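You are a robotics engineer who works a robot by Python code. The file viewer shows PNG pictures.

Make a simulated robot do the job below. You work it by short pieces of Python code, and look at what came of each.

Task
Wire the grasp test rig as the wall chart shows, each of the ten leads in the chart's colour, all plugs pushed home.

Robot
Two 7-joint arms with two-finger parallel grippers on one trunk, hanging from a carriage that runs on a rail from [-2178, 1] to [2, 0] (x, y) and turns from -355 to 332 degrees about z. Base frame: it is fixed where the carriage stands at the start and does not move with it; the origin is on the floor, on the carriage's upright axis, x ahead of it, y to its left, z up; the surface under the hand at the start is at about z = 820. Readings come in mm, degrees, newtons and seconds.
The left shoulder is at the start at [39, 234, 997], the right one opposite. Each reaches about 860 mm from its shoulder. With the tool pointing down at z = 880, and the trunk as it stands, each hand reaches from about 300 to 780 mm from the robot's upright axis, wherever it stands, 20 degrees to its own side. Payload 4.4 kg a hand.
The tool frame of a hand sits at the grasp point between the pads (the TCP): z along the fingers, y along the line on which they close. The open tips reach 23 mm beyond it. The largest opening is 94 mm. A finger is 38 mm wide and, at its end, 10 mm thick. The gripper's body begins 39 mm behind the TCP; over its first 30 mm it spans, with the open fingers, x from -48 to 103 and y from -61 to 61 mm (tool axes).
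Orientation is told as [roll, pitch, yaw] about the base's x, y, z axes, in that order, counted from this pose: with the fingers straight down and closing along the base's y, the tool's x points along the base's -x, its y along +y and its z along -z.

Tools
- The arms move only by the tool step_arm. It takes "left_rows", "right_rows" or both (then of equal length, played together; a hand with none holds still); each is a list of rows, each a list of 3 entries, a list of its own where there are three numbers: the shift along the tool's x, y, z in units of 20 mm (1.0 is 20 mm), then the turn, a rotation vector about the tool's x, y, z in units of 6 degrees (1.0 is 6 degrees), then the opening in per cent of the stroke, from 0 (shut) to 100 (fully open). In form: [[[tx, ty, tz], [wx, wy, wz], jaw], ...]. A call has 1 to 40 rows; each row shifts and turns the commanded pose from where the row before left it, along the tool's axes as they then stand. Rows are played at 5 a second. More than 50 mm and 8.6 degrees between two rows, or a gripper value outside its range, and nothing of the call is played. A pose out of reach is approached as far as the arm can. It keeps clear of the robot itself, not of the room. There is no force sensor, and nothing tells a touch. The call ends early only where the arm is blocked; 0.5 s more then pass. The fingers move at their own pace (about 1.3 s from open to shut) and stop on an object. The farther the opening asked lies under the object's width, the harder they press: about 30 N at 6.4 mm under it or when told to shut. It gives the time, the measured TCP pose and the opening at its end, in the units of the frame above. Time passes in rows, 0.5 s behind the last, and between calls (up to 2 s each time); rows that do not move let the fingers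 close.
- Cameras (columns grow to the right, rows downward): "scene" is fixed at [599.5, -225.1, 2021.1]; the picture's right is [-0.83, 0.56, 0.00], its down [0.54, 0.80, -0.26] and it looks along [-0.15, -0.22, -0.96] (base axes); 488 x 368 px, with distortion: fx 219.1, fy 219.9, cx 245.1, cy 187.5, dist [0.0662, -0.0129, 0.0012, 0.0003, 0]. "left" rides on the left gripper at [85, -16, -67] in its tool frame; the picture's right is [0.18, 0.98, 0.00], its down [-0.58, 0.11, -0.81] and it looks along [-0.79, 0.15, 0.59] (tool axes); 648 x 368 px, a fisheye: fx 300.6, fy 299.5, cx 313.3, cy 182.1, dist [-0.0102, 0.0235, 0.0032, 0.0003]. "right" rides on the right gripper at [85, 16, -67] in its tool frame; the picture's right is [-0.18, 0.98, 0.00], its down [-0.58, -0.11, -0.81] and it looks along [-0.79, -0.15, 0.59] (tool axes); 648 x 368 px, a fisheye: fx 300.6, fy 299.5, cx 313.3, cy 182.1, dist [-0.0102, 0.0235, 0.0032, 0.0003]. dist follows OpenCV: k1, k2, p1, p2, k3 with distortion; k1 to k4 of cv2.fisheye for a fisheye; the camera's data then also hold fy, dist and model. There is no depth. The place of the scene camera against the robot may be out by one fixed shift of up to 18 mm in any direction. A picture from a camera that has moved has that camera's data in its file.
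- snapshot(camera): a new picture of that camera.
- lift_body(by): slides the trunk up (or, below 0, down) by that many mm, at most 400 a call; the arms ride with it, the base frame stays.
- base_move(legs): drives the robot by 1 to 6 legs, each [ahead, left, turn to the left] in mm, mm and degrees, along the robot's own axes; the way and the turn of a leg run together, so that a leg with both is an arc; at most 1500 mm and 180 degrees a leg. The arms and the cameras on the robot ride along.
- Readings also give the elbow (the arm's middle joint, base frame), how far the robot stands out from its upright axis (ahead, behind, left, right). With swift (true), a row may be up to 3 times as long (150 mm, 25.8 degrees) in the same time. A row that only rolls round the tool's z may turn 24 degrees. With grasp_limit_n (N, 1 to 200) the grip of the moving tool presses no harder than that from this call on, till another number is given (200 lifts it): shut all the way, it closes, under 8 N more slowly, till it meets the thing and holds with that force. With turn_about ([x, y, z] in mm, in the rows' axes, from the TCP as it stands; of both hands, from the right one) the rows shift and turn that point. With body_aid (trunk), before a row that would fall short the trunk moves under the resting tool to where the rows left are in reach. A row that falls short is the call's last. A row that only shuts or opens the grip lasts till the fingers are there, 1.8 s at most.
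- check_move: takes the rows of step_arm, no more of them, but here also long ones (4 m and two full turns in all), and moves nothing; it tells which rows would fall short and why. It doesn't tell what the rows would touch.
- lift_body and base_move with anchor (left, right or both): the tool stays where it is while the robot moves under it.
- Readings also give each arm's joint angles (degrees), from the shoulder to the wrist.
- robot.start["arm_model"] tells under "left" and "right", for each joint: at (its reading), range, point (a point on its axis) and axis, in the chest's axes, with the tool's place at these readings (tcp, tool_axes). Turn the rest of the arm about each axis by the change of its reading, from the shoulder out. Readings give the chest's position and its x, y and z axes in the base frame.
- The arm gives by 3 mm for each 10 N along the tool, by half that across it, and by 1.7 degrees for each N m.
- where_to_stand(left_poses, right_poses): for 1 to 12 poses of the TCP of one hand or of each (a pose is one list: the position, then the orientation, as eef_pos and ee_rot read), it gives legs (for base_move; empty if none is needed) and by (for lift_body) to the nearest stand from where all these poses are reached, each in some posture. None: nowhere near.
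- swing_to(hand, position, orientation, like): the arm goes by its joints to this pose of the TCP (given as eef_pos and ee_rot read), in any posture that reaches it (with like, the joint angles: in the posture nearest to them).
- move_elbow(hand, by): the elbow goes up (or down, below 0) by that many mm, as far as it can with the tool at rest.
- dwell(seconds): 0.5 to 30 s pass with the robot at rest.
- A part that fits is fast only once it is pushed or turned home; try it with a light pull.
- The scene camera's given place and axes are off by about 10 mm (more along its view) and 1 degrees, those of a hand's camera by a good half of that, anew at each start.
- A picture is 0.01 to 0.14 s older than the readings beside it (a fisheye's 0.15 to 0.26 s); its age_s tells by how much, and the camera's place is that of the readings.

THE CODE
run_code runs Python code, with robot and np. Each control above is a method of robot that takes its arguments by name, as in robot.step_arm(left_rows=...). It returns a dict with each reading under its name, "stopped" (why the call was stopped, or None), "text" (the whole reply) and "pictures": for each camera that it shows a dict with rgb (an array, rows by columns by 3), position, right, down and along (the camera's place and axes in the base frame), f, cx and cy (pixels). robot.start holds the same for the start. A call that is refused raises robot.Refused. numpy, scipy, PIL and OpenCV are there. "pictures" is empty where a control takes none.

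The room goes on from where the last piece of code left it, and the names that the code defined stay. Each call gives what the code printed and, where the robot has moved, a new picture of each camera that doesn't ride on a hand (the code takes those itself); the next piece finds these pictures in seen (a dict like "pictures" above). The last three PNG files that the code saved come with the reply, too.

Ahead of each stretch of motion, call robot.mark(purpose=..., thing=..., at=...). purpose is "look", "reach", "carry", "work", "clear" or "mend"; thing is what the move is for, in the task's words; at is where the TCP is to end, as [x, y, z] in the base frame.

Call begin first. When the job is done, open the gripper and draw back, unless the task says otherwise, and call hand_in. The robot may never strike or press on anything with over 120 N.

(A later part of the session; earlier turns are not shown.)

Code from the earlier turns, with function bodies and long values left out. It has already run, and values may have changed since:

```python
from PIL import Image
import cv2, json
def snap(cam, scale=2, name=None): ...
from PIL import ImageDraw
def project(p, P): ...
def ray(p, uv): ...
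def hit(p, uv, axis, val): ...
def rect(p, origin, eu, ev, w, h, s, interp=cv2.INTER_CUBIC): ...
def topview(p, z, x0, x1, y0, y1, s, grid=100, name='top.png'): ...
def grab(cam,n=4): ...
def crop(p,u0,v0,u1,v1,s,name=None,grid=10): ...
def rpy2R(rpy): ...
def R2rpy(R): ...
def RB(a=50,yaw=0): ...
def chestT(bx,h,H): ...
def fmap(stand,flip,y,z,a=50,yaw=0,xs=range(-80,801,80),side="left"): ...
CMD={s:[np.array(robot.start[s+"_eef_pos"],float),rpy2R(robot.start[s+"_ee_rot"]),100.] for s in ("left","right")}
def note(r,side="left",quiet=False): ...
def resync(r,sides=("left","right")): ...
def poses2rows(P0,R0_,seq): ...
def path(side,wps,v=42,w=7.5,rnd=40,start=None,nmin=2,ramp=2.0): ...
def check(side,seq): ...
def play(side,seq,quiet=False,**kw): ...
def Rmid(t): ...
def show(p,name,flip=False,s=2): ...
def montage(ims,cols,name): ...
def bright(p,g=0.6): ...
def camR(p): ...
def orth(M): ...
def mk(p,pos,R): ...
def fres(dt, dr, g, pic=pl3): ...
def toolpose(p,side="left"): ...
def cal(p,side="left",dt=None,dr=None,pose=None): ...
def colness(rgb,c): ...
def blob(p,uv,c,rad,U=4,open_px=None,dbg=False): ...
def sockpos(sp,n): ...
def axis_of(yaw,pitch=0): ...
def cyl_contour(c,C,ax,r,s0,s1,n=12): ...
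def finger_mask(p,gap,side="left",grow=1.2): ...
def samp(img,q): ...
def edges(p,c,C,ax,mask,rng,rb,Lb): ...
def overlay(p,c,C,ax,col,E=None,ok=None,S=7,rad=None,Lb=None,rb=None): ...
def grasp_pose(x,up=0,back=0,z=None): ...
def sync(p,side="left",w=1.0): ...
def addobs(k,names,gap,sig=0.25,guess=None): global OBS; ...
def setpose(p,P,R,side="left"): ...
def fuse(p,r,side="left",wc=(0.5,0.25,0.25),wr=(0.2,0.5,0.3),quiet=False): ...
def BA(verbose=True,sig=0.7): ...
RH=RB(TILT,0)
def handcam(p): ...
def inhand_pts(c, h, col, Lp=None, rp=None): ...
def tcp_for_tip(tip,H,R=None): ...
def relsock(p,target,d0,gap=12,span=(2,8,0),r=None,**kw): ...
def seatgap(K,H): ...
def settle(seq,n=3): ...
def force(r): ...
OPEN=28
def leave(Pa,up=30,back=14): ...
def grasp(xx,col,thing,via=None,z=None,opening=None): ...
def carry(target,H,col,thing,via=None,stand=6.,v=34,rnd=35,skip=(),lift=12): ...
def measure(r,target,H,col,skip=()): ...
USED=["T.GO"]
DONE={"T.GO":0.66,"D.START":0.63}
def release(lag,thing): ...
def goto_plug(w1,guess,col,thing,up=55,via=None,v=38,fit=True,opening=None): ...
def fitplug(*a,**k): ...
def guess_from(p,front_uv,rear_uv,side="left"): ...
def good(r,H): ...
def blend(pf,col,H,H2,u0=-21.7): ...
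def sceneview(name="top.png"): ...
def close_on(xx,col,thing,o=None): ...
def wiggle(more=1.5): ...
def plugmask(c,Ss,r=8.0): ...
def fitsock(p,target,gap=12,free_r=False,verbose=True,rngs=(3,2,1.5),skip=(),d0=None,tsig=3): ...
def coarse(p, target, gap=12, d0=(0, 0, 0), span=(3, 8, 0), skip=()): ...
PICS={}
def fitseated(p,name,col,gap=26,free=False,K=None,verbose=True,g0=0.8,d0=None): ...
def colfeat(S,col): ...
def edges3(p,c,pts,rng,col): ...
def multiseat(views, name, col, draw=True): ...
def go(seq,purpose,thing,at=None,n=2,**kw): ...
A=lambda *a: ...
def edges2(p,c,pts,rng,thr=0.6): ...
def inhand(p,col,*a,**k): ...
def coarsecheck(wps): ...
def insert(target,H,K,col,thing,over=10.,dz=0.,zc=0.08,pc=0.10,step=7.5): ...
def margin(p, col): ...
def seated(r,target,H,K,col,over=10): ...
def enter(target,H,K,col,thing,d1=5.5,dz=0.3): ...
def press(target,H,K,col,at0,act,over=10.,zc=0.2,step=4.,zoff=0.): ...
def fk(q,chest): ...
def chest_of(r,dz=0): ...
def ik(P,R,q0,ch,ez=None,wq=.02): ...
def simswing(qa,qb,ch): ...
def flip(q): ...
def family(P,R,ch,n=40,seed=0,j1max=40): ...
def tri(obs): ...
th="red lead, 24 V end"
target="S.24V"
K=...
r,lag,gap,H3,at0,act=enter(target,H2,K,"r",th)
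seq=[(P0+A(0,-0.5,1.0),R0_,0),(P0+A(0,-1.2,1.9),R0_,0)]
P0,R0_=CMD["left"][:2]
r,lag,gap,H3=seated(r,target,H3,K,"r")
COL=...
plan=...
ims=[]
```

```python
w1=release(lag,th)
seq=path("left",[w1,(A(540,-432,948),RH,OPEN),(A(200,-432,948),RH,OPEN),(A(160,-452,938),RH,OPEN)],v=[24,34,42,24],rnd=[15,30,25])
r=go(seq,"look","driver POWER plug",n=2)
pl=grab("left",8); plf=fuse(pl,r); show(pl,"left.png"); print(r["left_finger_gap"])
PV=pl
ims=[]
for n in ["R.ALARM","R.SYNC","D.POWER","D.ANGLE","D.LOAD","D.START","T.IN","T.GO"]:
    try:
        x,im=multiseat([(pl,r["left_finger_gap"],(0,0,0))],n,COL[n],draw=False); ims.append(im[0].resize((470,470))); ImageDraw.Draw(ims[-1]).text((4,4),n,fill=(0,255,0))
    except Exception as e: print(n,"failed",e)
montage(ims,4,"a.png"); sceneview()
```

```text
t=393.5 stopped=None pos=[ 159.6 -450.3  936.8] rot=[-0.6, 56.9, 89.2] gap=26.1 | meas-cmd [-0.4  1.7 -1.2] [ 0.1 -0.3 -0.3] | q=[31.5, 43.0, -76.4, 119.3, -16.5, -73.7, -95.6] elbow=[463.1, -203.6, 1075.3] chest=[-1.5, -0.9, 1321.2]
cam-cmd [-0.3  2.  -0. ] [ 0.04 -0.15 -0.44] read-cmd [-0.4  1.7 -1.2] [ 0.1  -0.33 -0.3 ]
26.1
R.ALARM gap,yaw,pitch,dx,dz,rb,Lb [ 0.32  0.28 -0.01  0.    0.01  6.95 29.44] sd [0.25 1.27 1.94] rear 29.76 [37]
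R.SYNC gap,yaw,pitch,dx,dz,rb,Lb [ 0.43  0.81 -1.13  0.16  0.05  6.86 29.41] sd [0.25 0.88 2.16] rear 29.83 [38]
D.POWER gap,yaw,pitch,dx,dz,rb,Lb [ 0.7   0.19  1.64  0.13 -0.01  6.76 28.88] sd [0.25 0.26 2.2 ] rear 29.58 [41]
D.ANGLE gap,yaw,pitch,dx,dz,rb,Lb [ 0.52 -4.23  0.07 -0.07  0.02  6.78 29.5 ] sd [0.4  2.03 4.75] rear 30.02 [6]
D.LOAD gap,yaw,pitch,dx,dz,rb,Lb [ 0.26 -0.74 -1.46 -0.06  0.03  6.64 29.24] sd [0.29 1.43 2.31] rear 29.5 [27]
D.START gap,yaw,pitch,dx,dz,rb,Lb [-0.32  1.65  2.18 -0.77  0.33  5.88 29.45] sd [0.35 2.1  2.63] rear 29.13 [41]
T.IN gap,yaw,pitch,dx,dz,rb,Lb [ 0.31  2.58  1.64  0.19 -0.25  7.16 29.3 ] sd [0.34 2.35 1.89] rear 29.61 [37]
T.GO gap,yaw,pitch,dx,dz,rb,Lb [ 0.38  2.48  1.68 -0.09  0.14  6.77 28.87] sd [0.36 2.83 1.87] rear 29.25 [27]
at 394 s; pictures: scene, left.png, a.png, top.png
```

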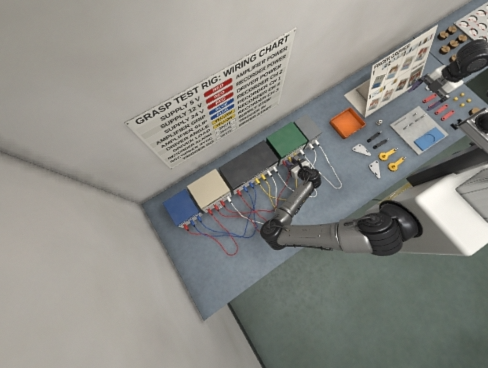

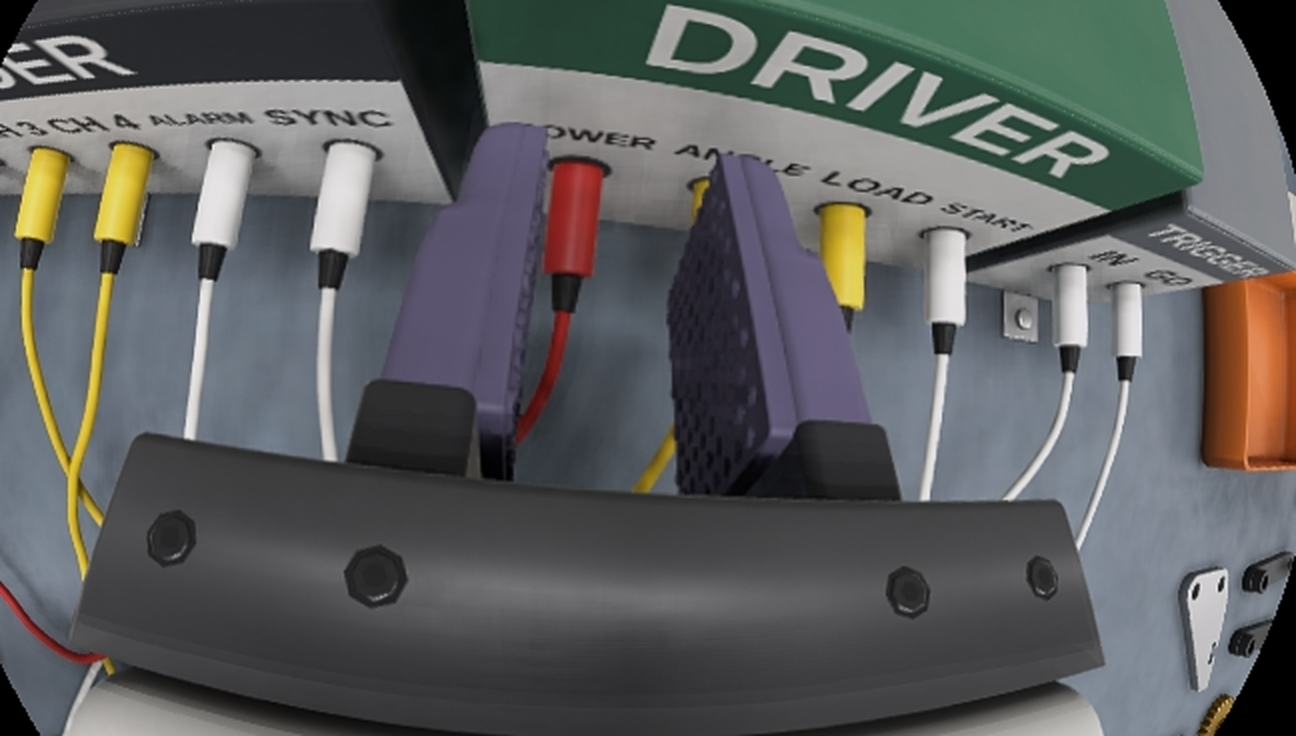

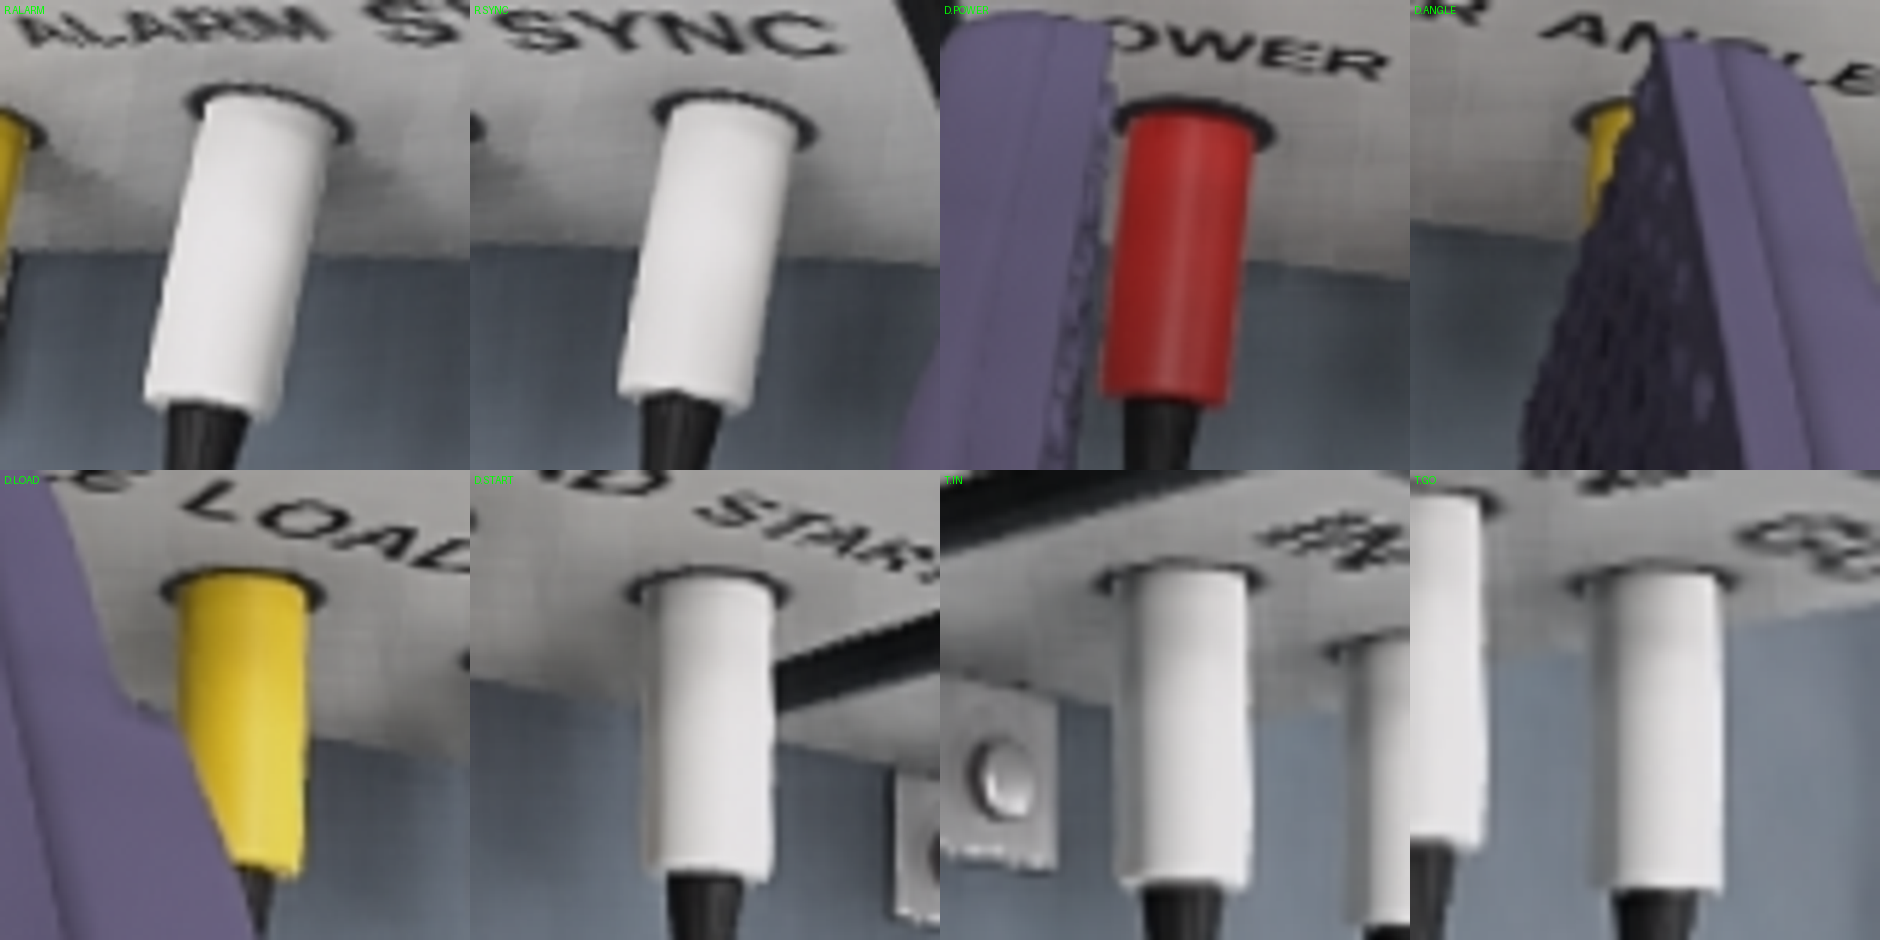

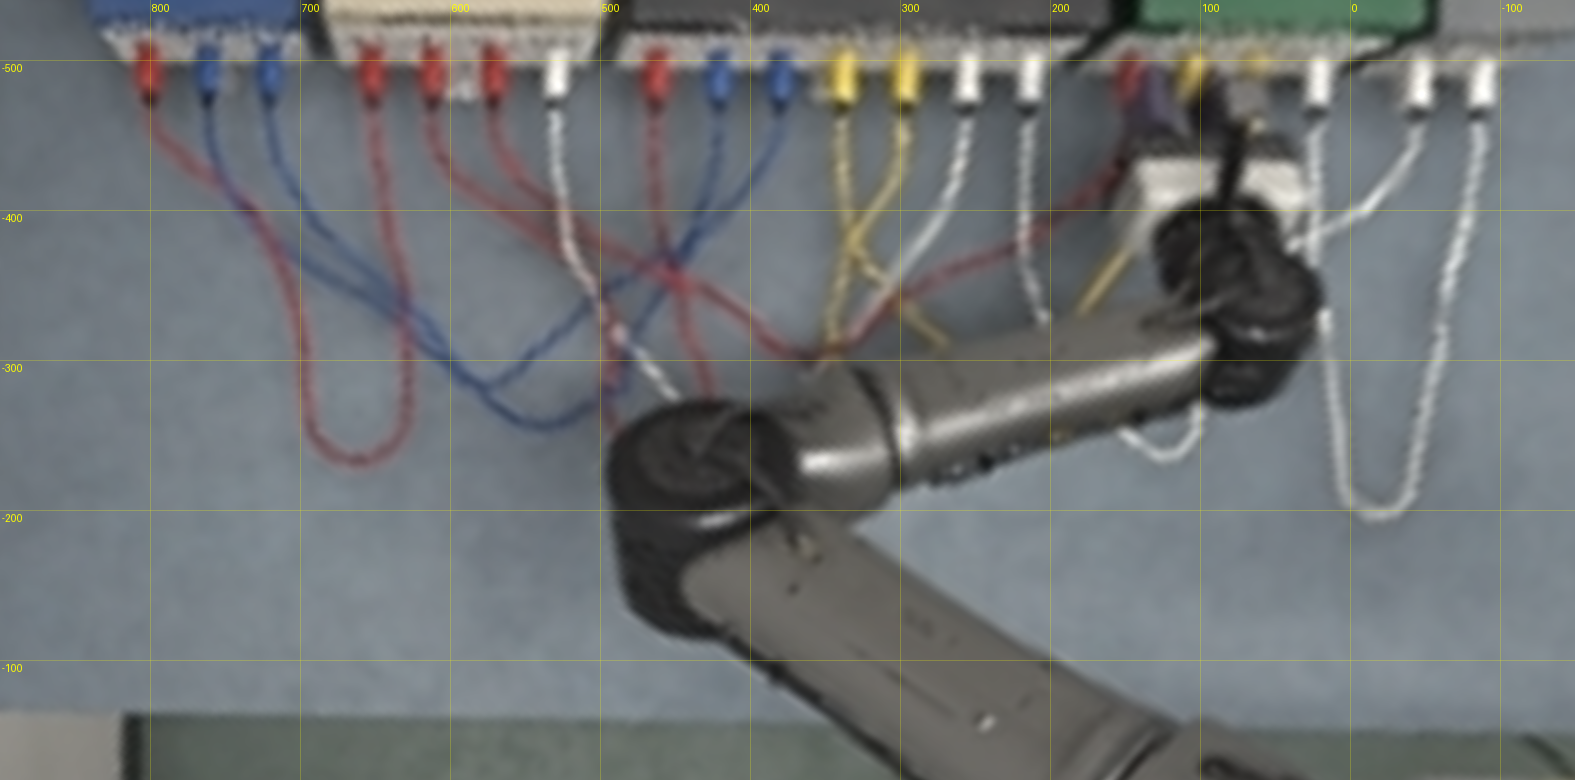

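```python
g=r["left_finger_gap"]
for n in ["D.POWER","R.SYNC","R.ALARM","D.LOAD"]:
    x,im=multiseat([(PV,g,(0,0,0)),(PICS["R.CH4"],12,(0,0,0))],n,COL[n],draw=True)
x,im=multiseat([(PICS["R.SYNC"],12,(0,0,0)),(PICS["D.ANGLE"],12,(0,0,0))],"D.POWER","r",draw=True)
x,im2=multiseat([(PV,g,(0,0,0)),(PICS["R.SYNC"],12,(0,0,0)),(PICS["D.ANGLE"],12,(0,0,0)),(PICS["R.CH4"],12,(0,0,0))],"D.POWER","r",draw=True)
montage(im2,2,"a.png")
d=coarse(plf,"D.POWER",g,(0,0,0),(3,3,0)); Kd=fitsock(plf,"D.POWER",g,d0=d,skip=USED); print(Kd["S"])
```

```text
D.POWER gap,yaw,pitch,dx,dz,rb,Lb [ 0.53  0.11  3.31  0.1  -0.15  6.83 29.4 ] sd [0.05 0.26 0.41] rear 29.93 [41, 41]
R.SYNC gap,yaw,pitch,dx,dz,rb,Lb [ 0.23  0.19  0.66  0.2   0.    6.93 29.44] sd [0.05 0.28 0.4 ] rear 29.67 [38, 31]
R.ALARM gap,yaw,pitch,dx,dz,rb,Lb [ 0.2   0.23  0.36  0.07  0.02  6.95 29.54] sd [0.04 0.28 0.44] rear 29.74 [38, 23]
D.LOAD gap,yaw,pitch,dx,dz,rb,Lb [ 0.31 -0.47  0.07  0.08  0.09  6.91 29.38] sd [0.07 0.6  0.5 ] rear 29.69 [27, 41]
D.POWER gap,yaw,pitch,dx,dz,rb,Lb [ 0.51  0.33  3.53  0.06 -0.08  6.78 29.64] sd [0.04 0.15 0.33] rear 30.16 [41, 41]
D.POWER gap,yaw,pitch,dx,dz,rb,Lb [ 0.51  0.29  3.43  0.08 -0.13  6.8  29.63] sd [0.03 0.14 0.27] rear 30.14 [39, 41, 41, 41]
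sock D.POWER [-0.91 -1.1   0.99  0.    0.15  0.04  9.04] sd [0.11 0.07 0.16] {'R.CH4': 25, 'R.ALARM': 25, 'R.SYNC': 23, 'D.POWER': 17, 'D.ANGLE': 9, 'D.LOAD': 24, 'D.START': 25} med 0.06
[ 165.70433409 -501.5033611   871.29122081]
at 394 s; pictures: a.png
```

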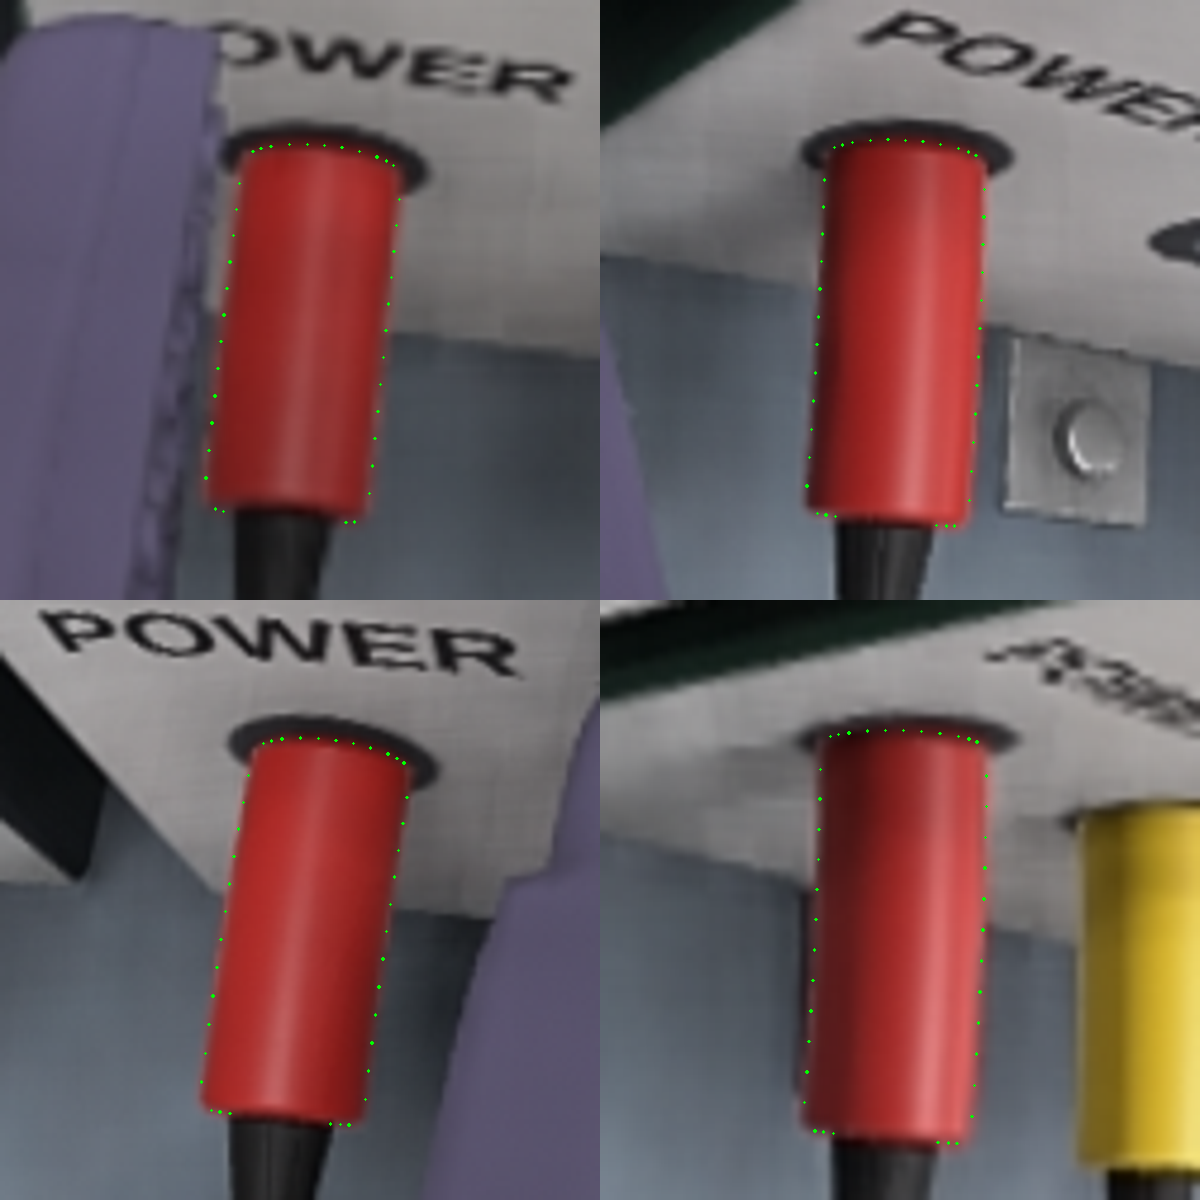

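```python
seq=path("left",[(A(200,-420,985),RH,100),(A(470,-375,1055),RH,100)],v=[28,40],rnd=40)
r=go(seq,"clear","grasp test rig",n=2)
pl=grab("left",8); plf=fuse(pl,r); g=r["left_finger_gap"]; print(g)
Image.fromarray(pl["rgb"]).resize((1944,1104),Image.LANCZOS).save("left.png")
ims=[]
for n in ["S.5V","S.12V","S.24V","S.STOP"]:
    try:
        x,im=multiseat([(pl,g,(0,0,0))],n,COL[n],draw=False); ims.append(im[0].resize((470,470))); ImageDraw.Draw(ims[-1]).text((4,4),n,fill=(0,255,0))
    except Exception as e: print(n,"failed",e)
if ims: montage(ims,4,"a.png")
ps=sceneview()
```

```text
t=396.5 stopped=None pos=[ 470.8 -372.  1053.8] rot=[-0.5, 56.9, 89.6] gap=94.0 | meas-cmd [ 0.8  3.  -1.2] [ 0.1 -0.3  0. ] | q=[29.2, 100.9, -74.1, 130.2, -22.7, -32.9, -67.4] elbow=[604.9, -34.8, 1359.9] chest=[-0.4, 0.7, 1319.3]
cam-cmd [ 0.3  2.9 -1. ] [ 0.07 -0.17 -0.05] read-cmd [ 0.8  3.  -1.2] [ 0.1  -0.27  0.02]
94.0
S.5V gap,yaw,pitch,dx,dz,rb,Lb [ 0.57  2.45  0.17  0.1   0.05  6.64 27.52] sd [0.42 2.06 3.29] rear 28.09 [41]
S.12V gap,yaw,pitch,dx,dz,rb,Lb [ 0.75  0.34 -3.31  0.03  0.01  6.52 29.5 ] sd [0.48 2.39 3.99] rear 30.25 [20]
S.24V gap,yaw,pitch,dx,dz,rb,Lb [ 0.46  0.69 -2.54  0.18  0.05  6.6  28.05] sd [0.43 1.38 3.8 ] rear 28.51 [38]
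S.STOP gap,yaw,pitch,dx,dz,rb,Lb [ 0.46 -0.78  0.78  0.01  0.    6.74 29.84] sd [0.4  0.87 3.6 ] rear 30.3 [38]
at 396 s; pictures: scene, left.png, a.png, top.png
```

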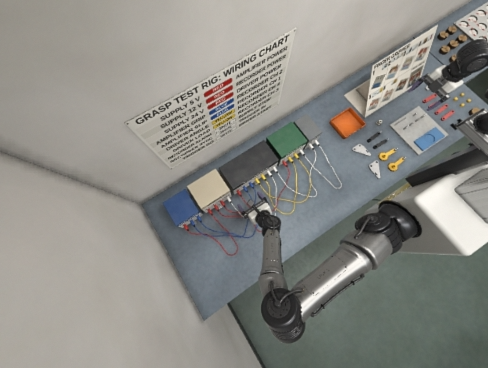

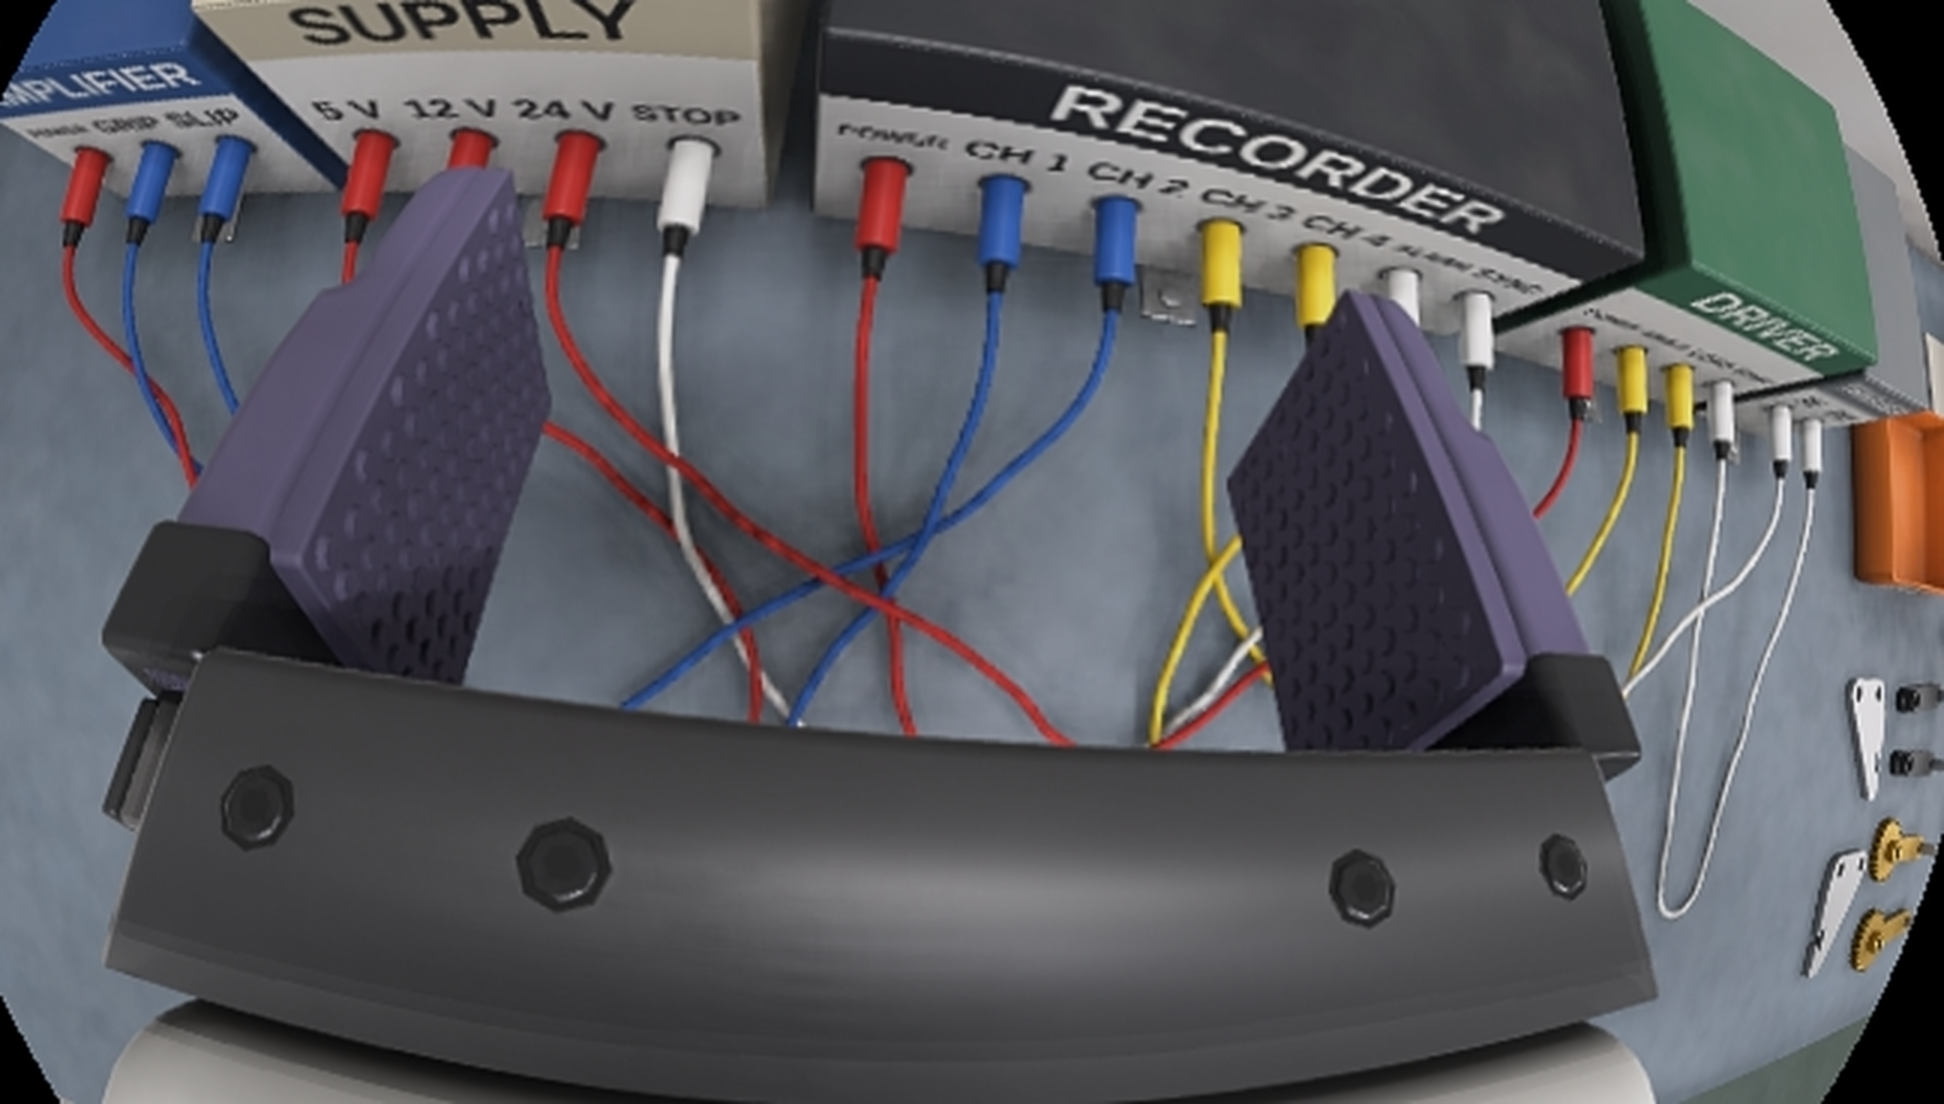

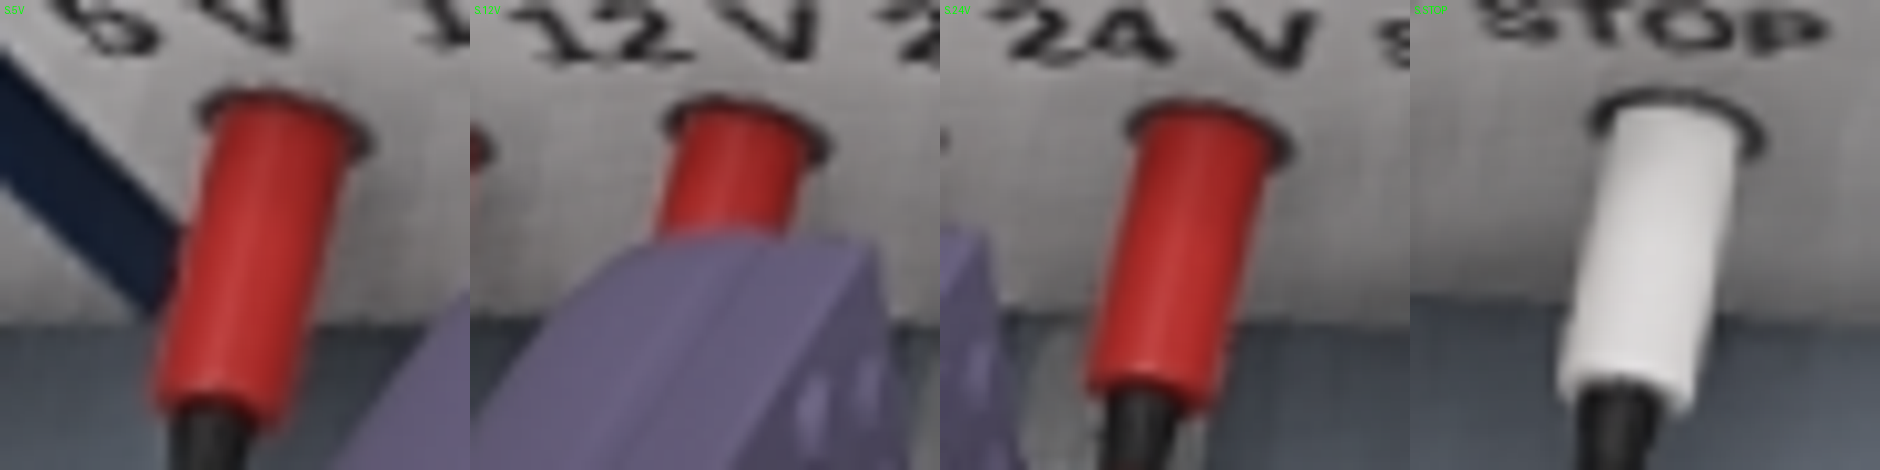

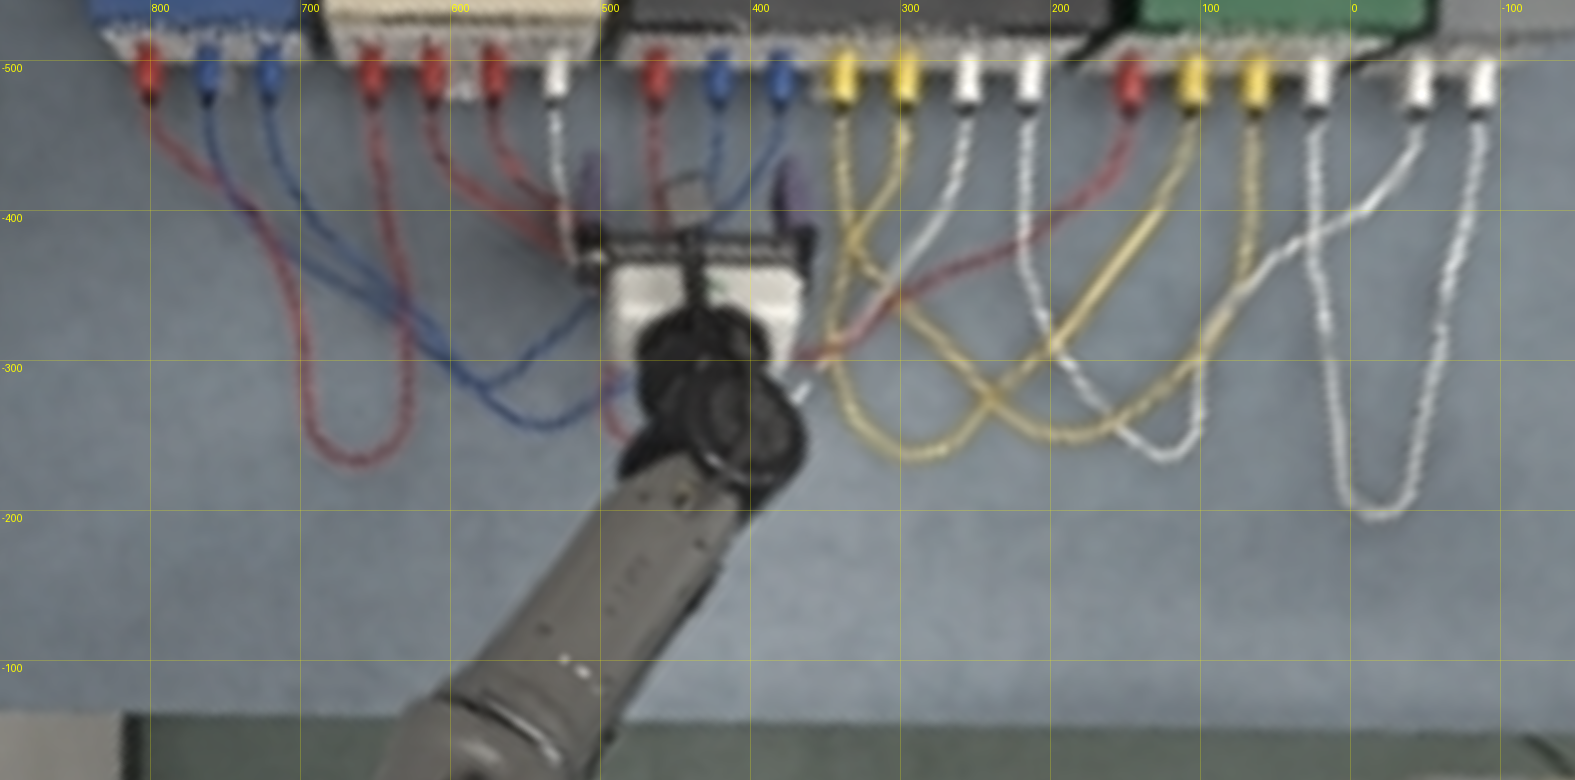

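```python
p0=robot.start["pictures"]["scene"]; ps=grab("scene",16)
a=Image.fromarray(p0["rgb"]).resize((976,736),Image.LANCZOS); b=Image.fromarray(ps["rgb"]).resize((976,736),Image.LANCZOS)
I=Image.new("RGB",(1930,736)); I.paste(a,(0,0)); I.paste(b,(954,0)); I.save("a.png")
src=np.float32([[125,120],[297,28],[296,80],[151,170]]); dst=np.float32([[0,0],[1600,0],[1600,640],[0,640]])
W=cv2.warpPerspective(ps["rgb"],cv2.getPerspectiveTransform(src,dst),(1600,700),flags=cv2.INTER_CUBIC); Image.fromarray(W).save("chart.png")
pr=grab("right",4); crop(pr,190,40,480,230,5,grid=0).rotate(180).save("right.png")
```

```text
at 396 s; pictures: a.png, chart.png, right.png
```

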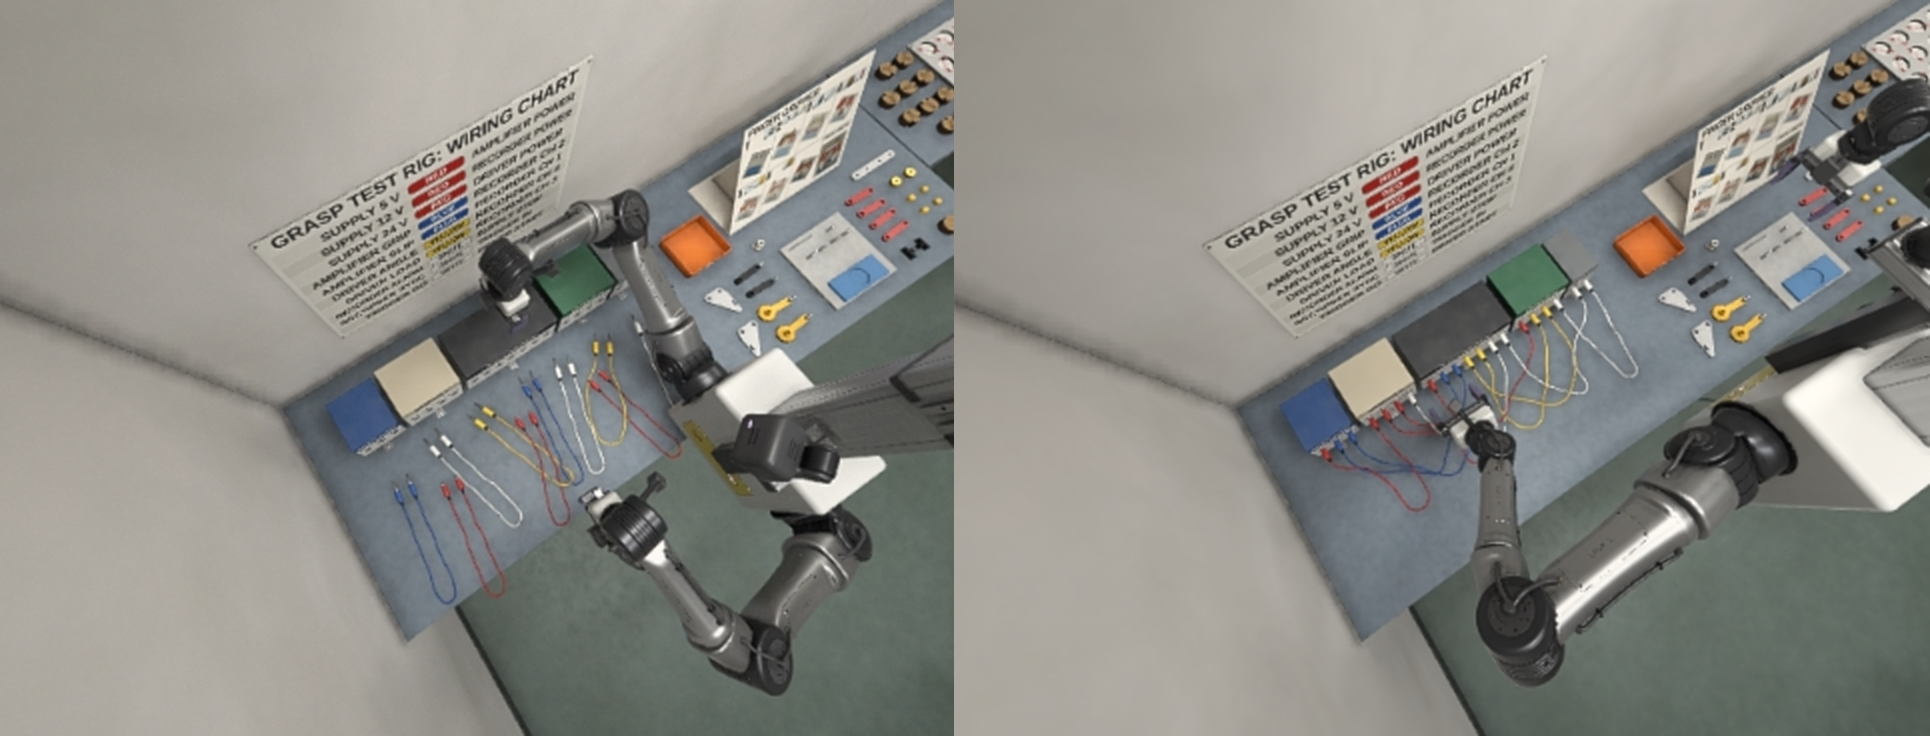

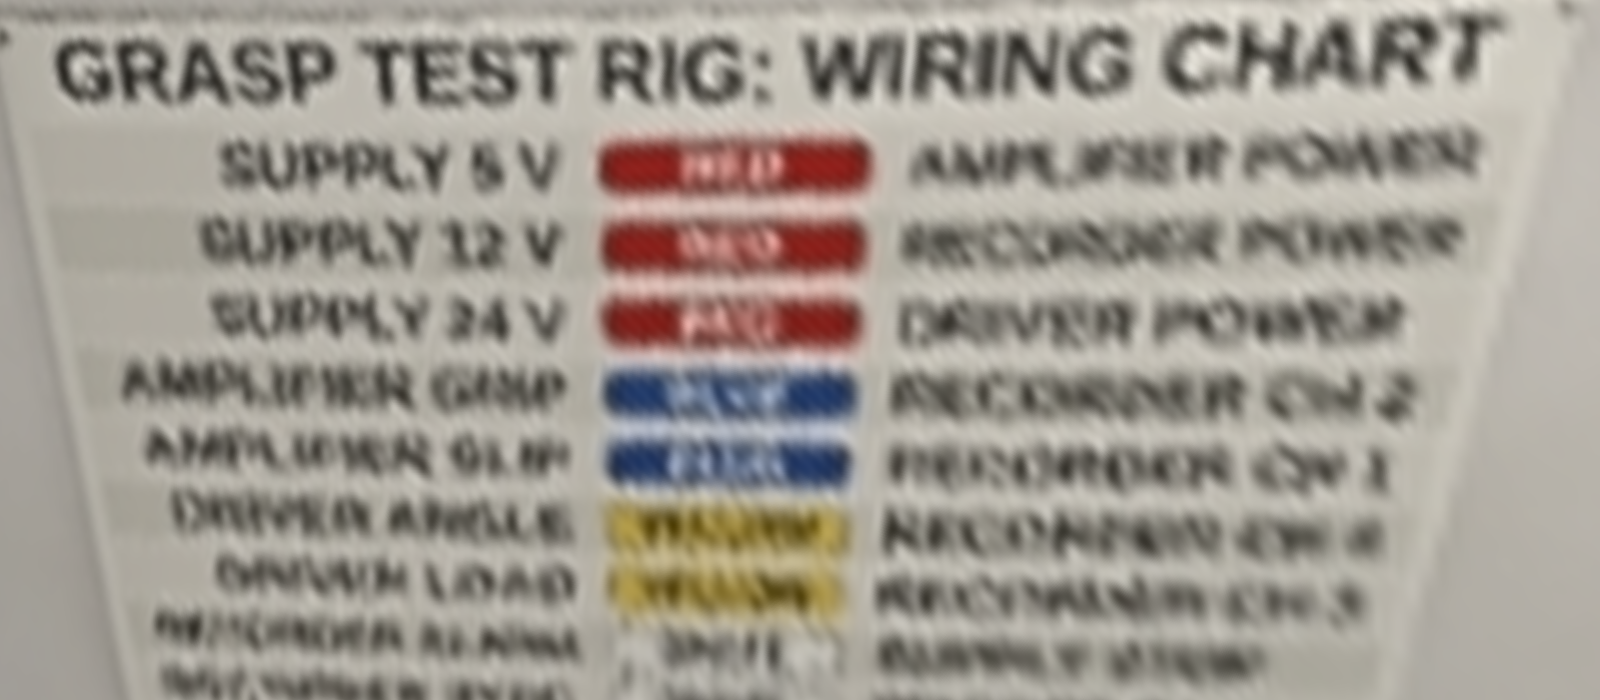

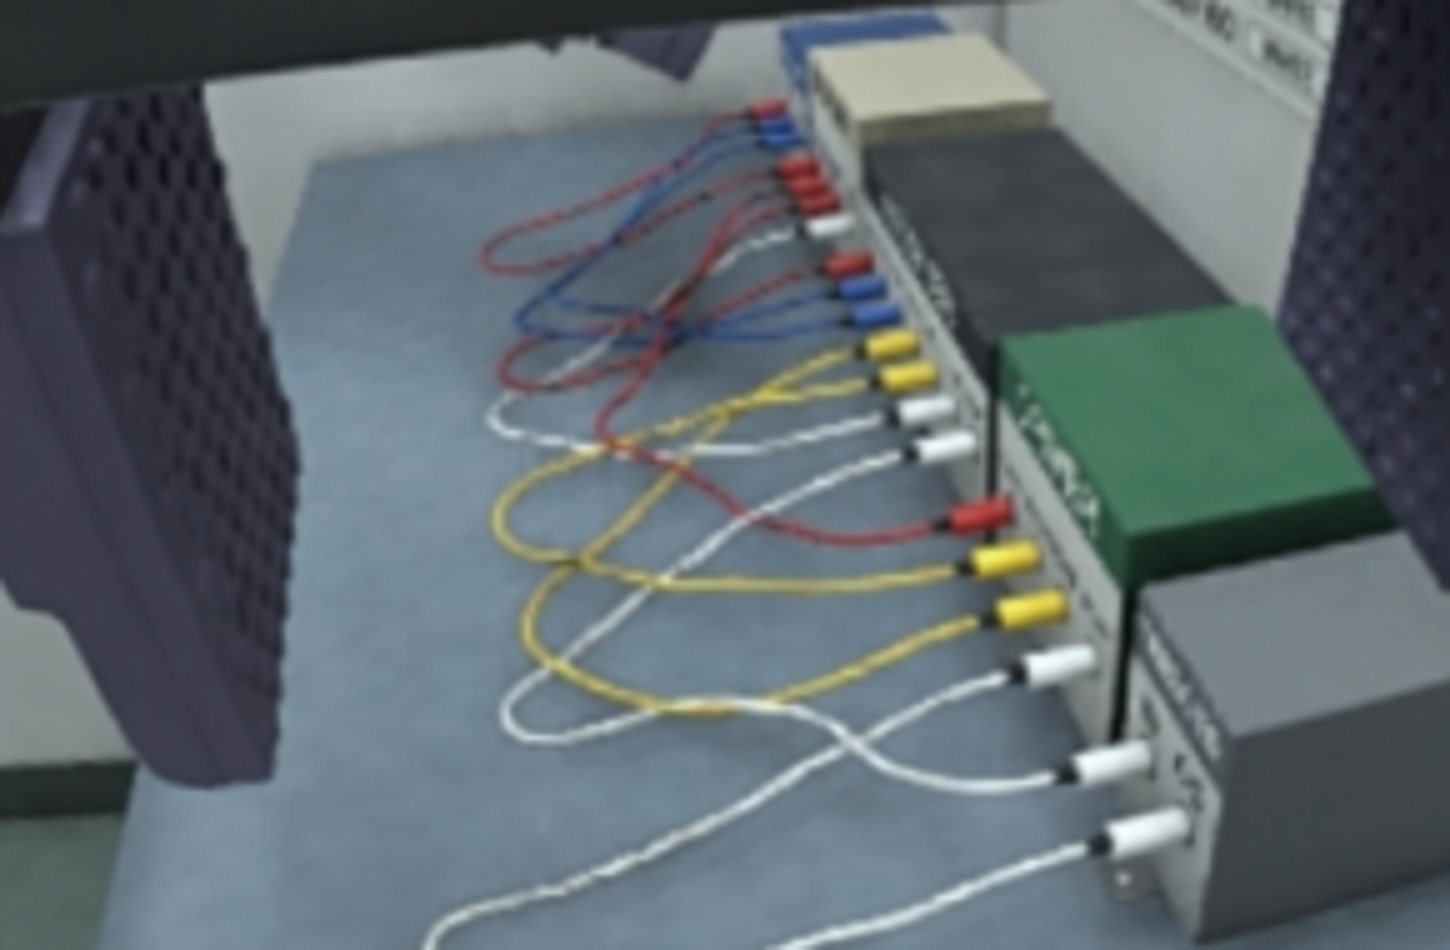

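Request:
hand_in()

```text
Handed in.
```

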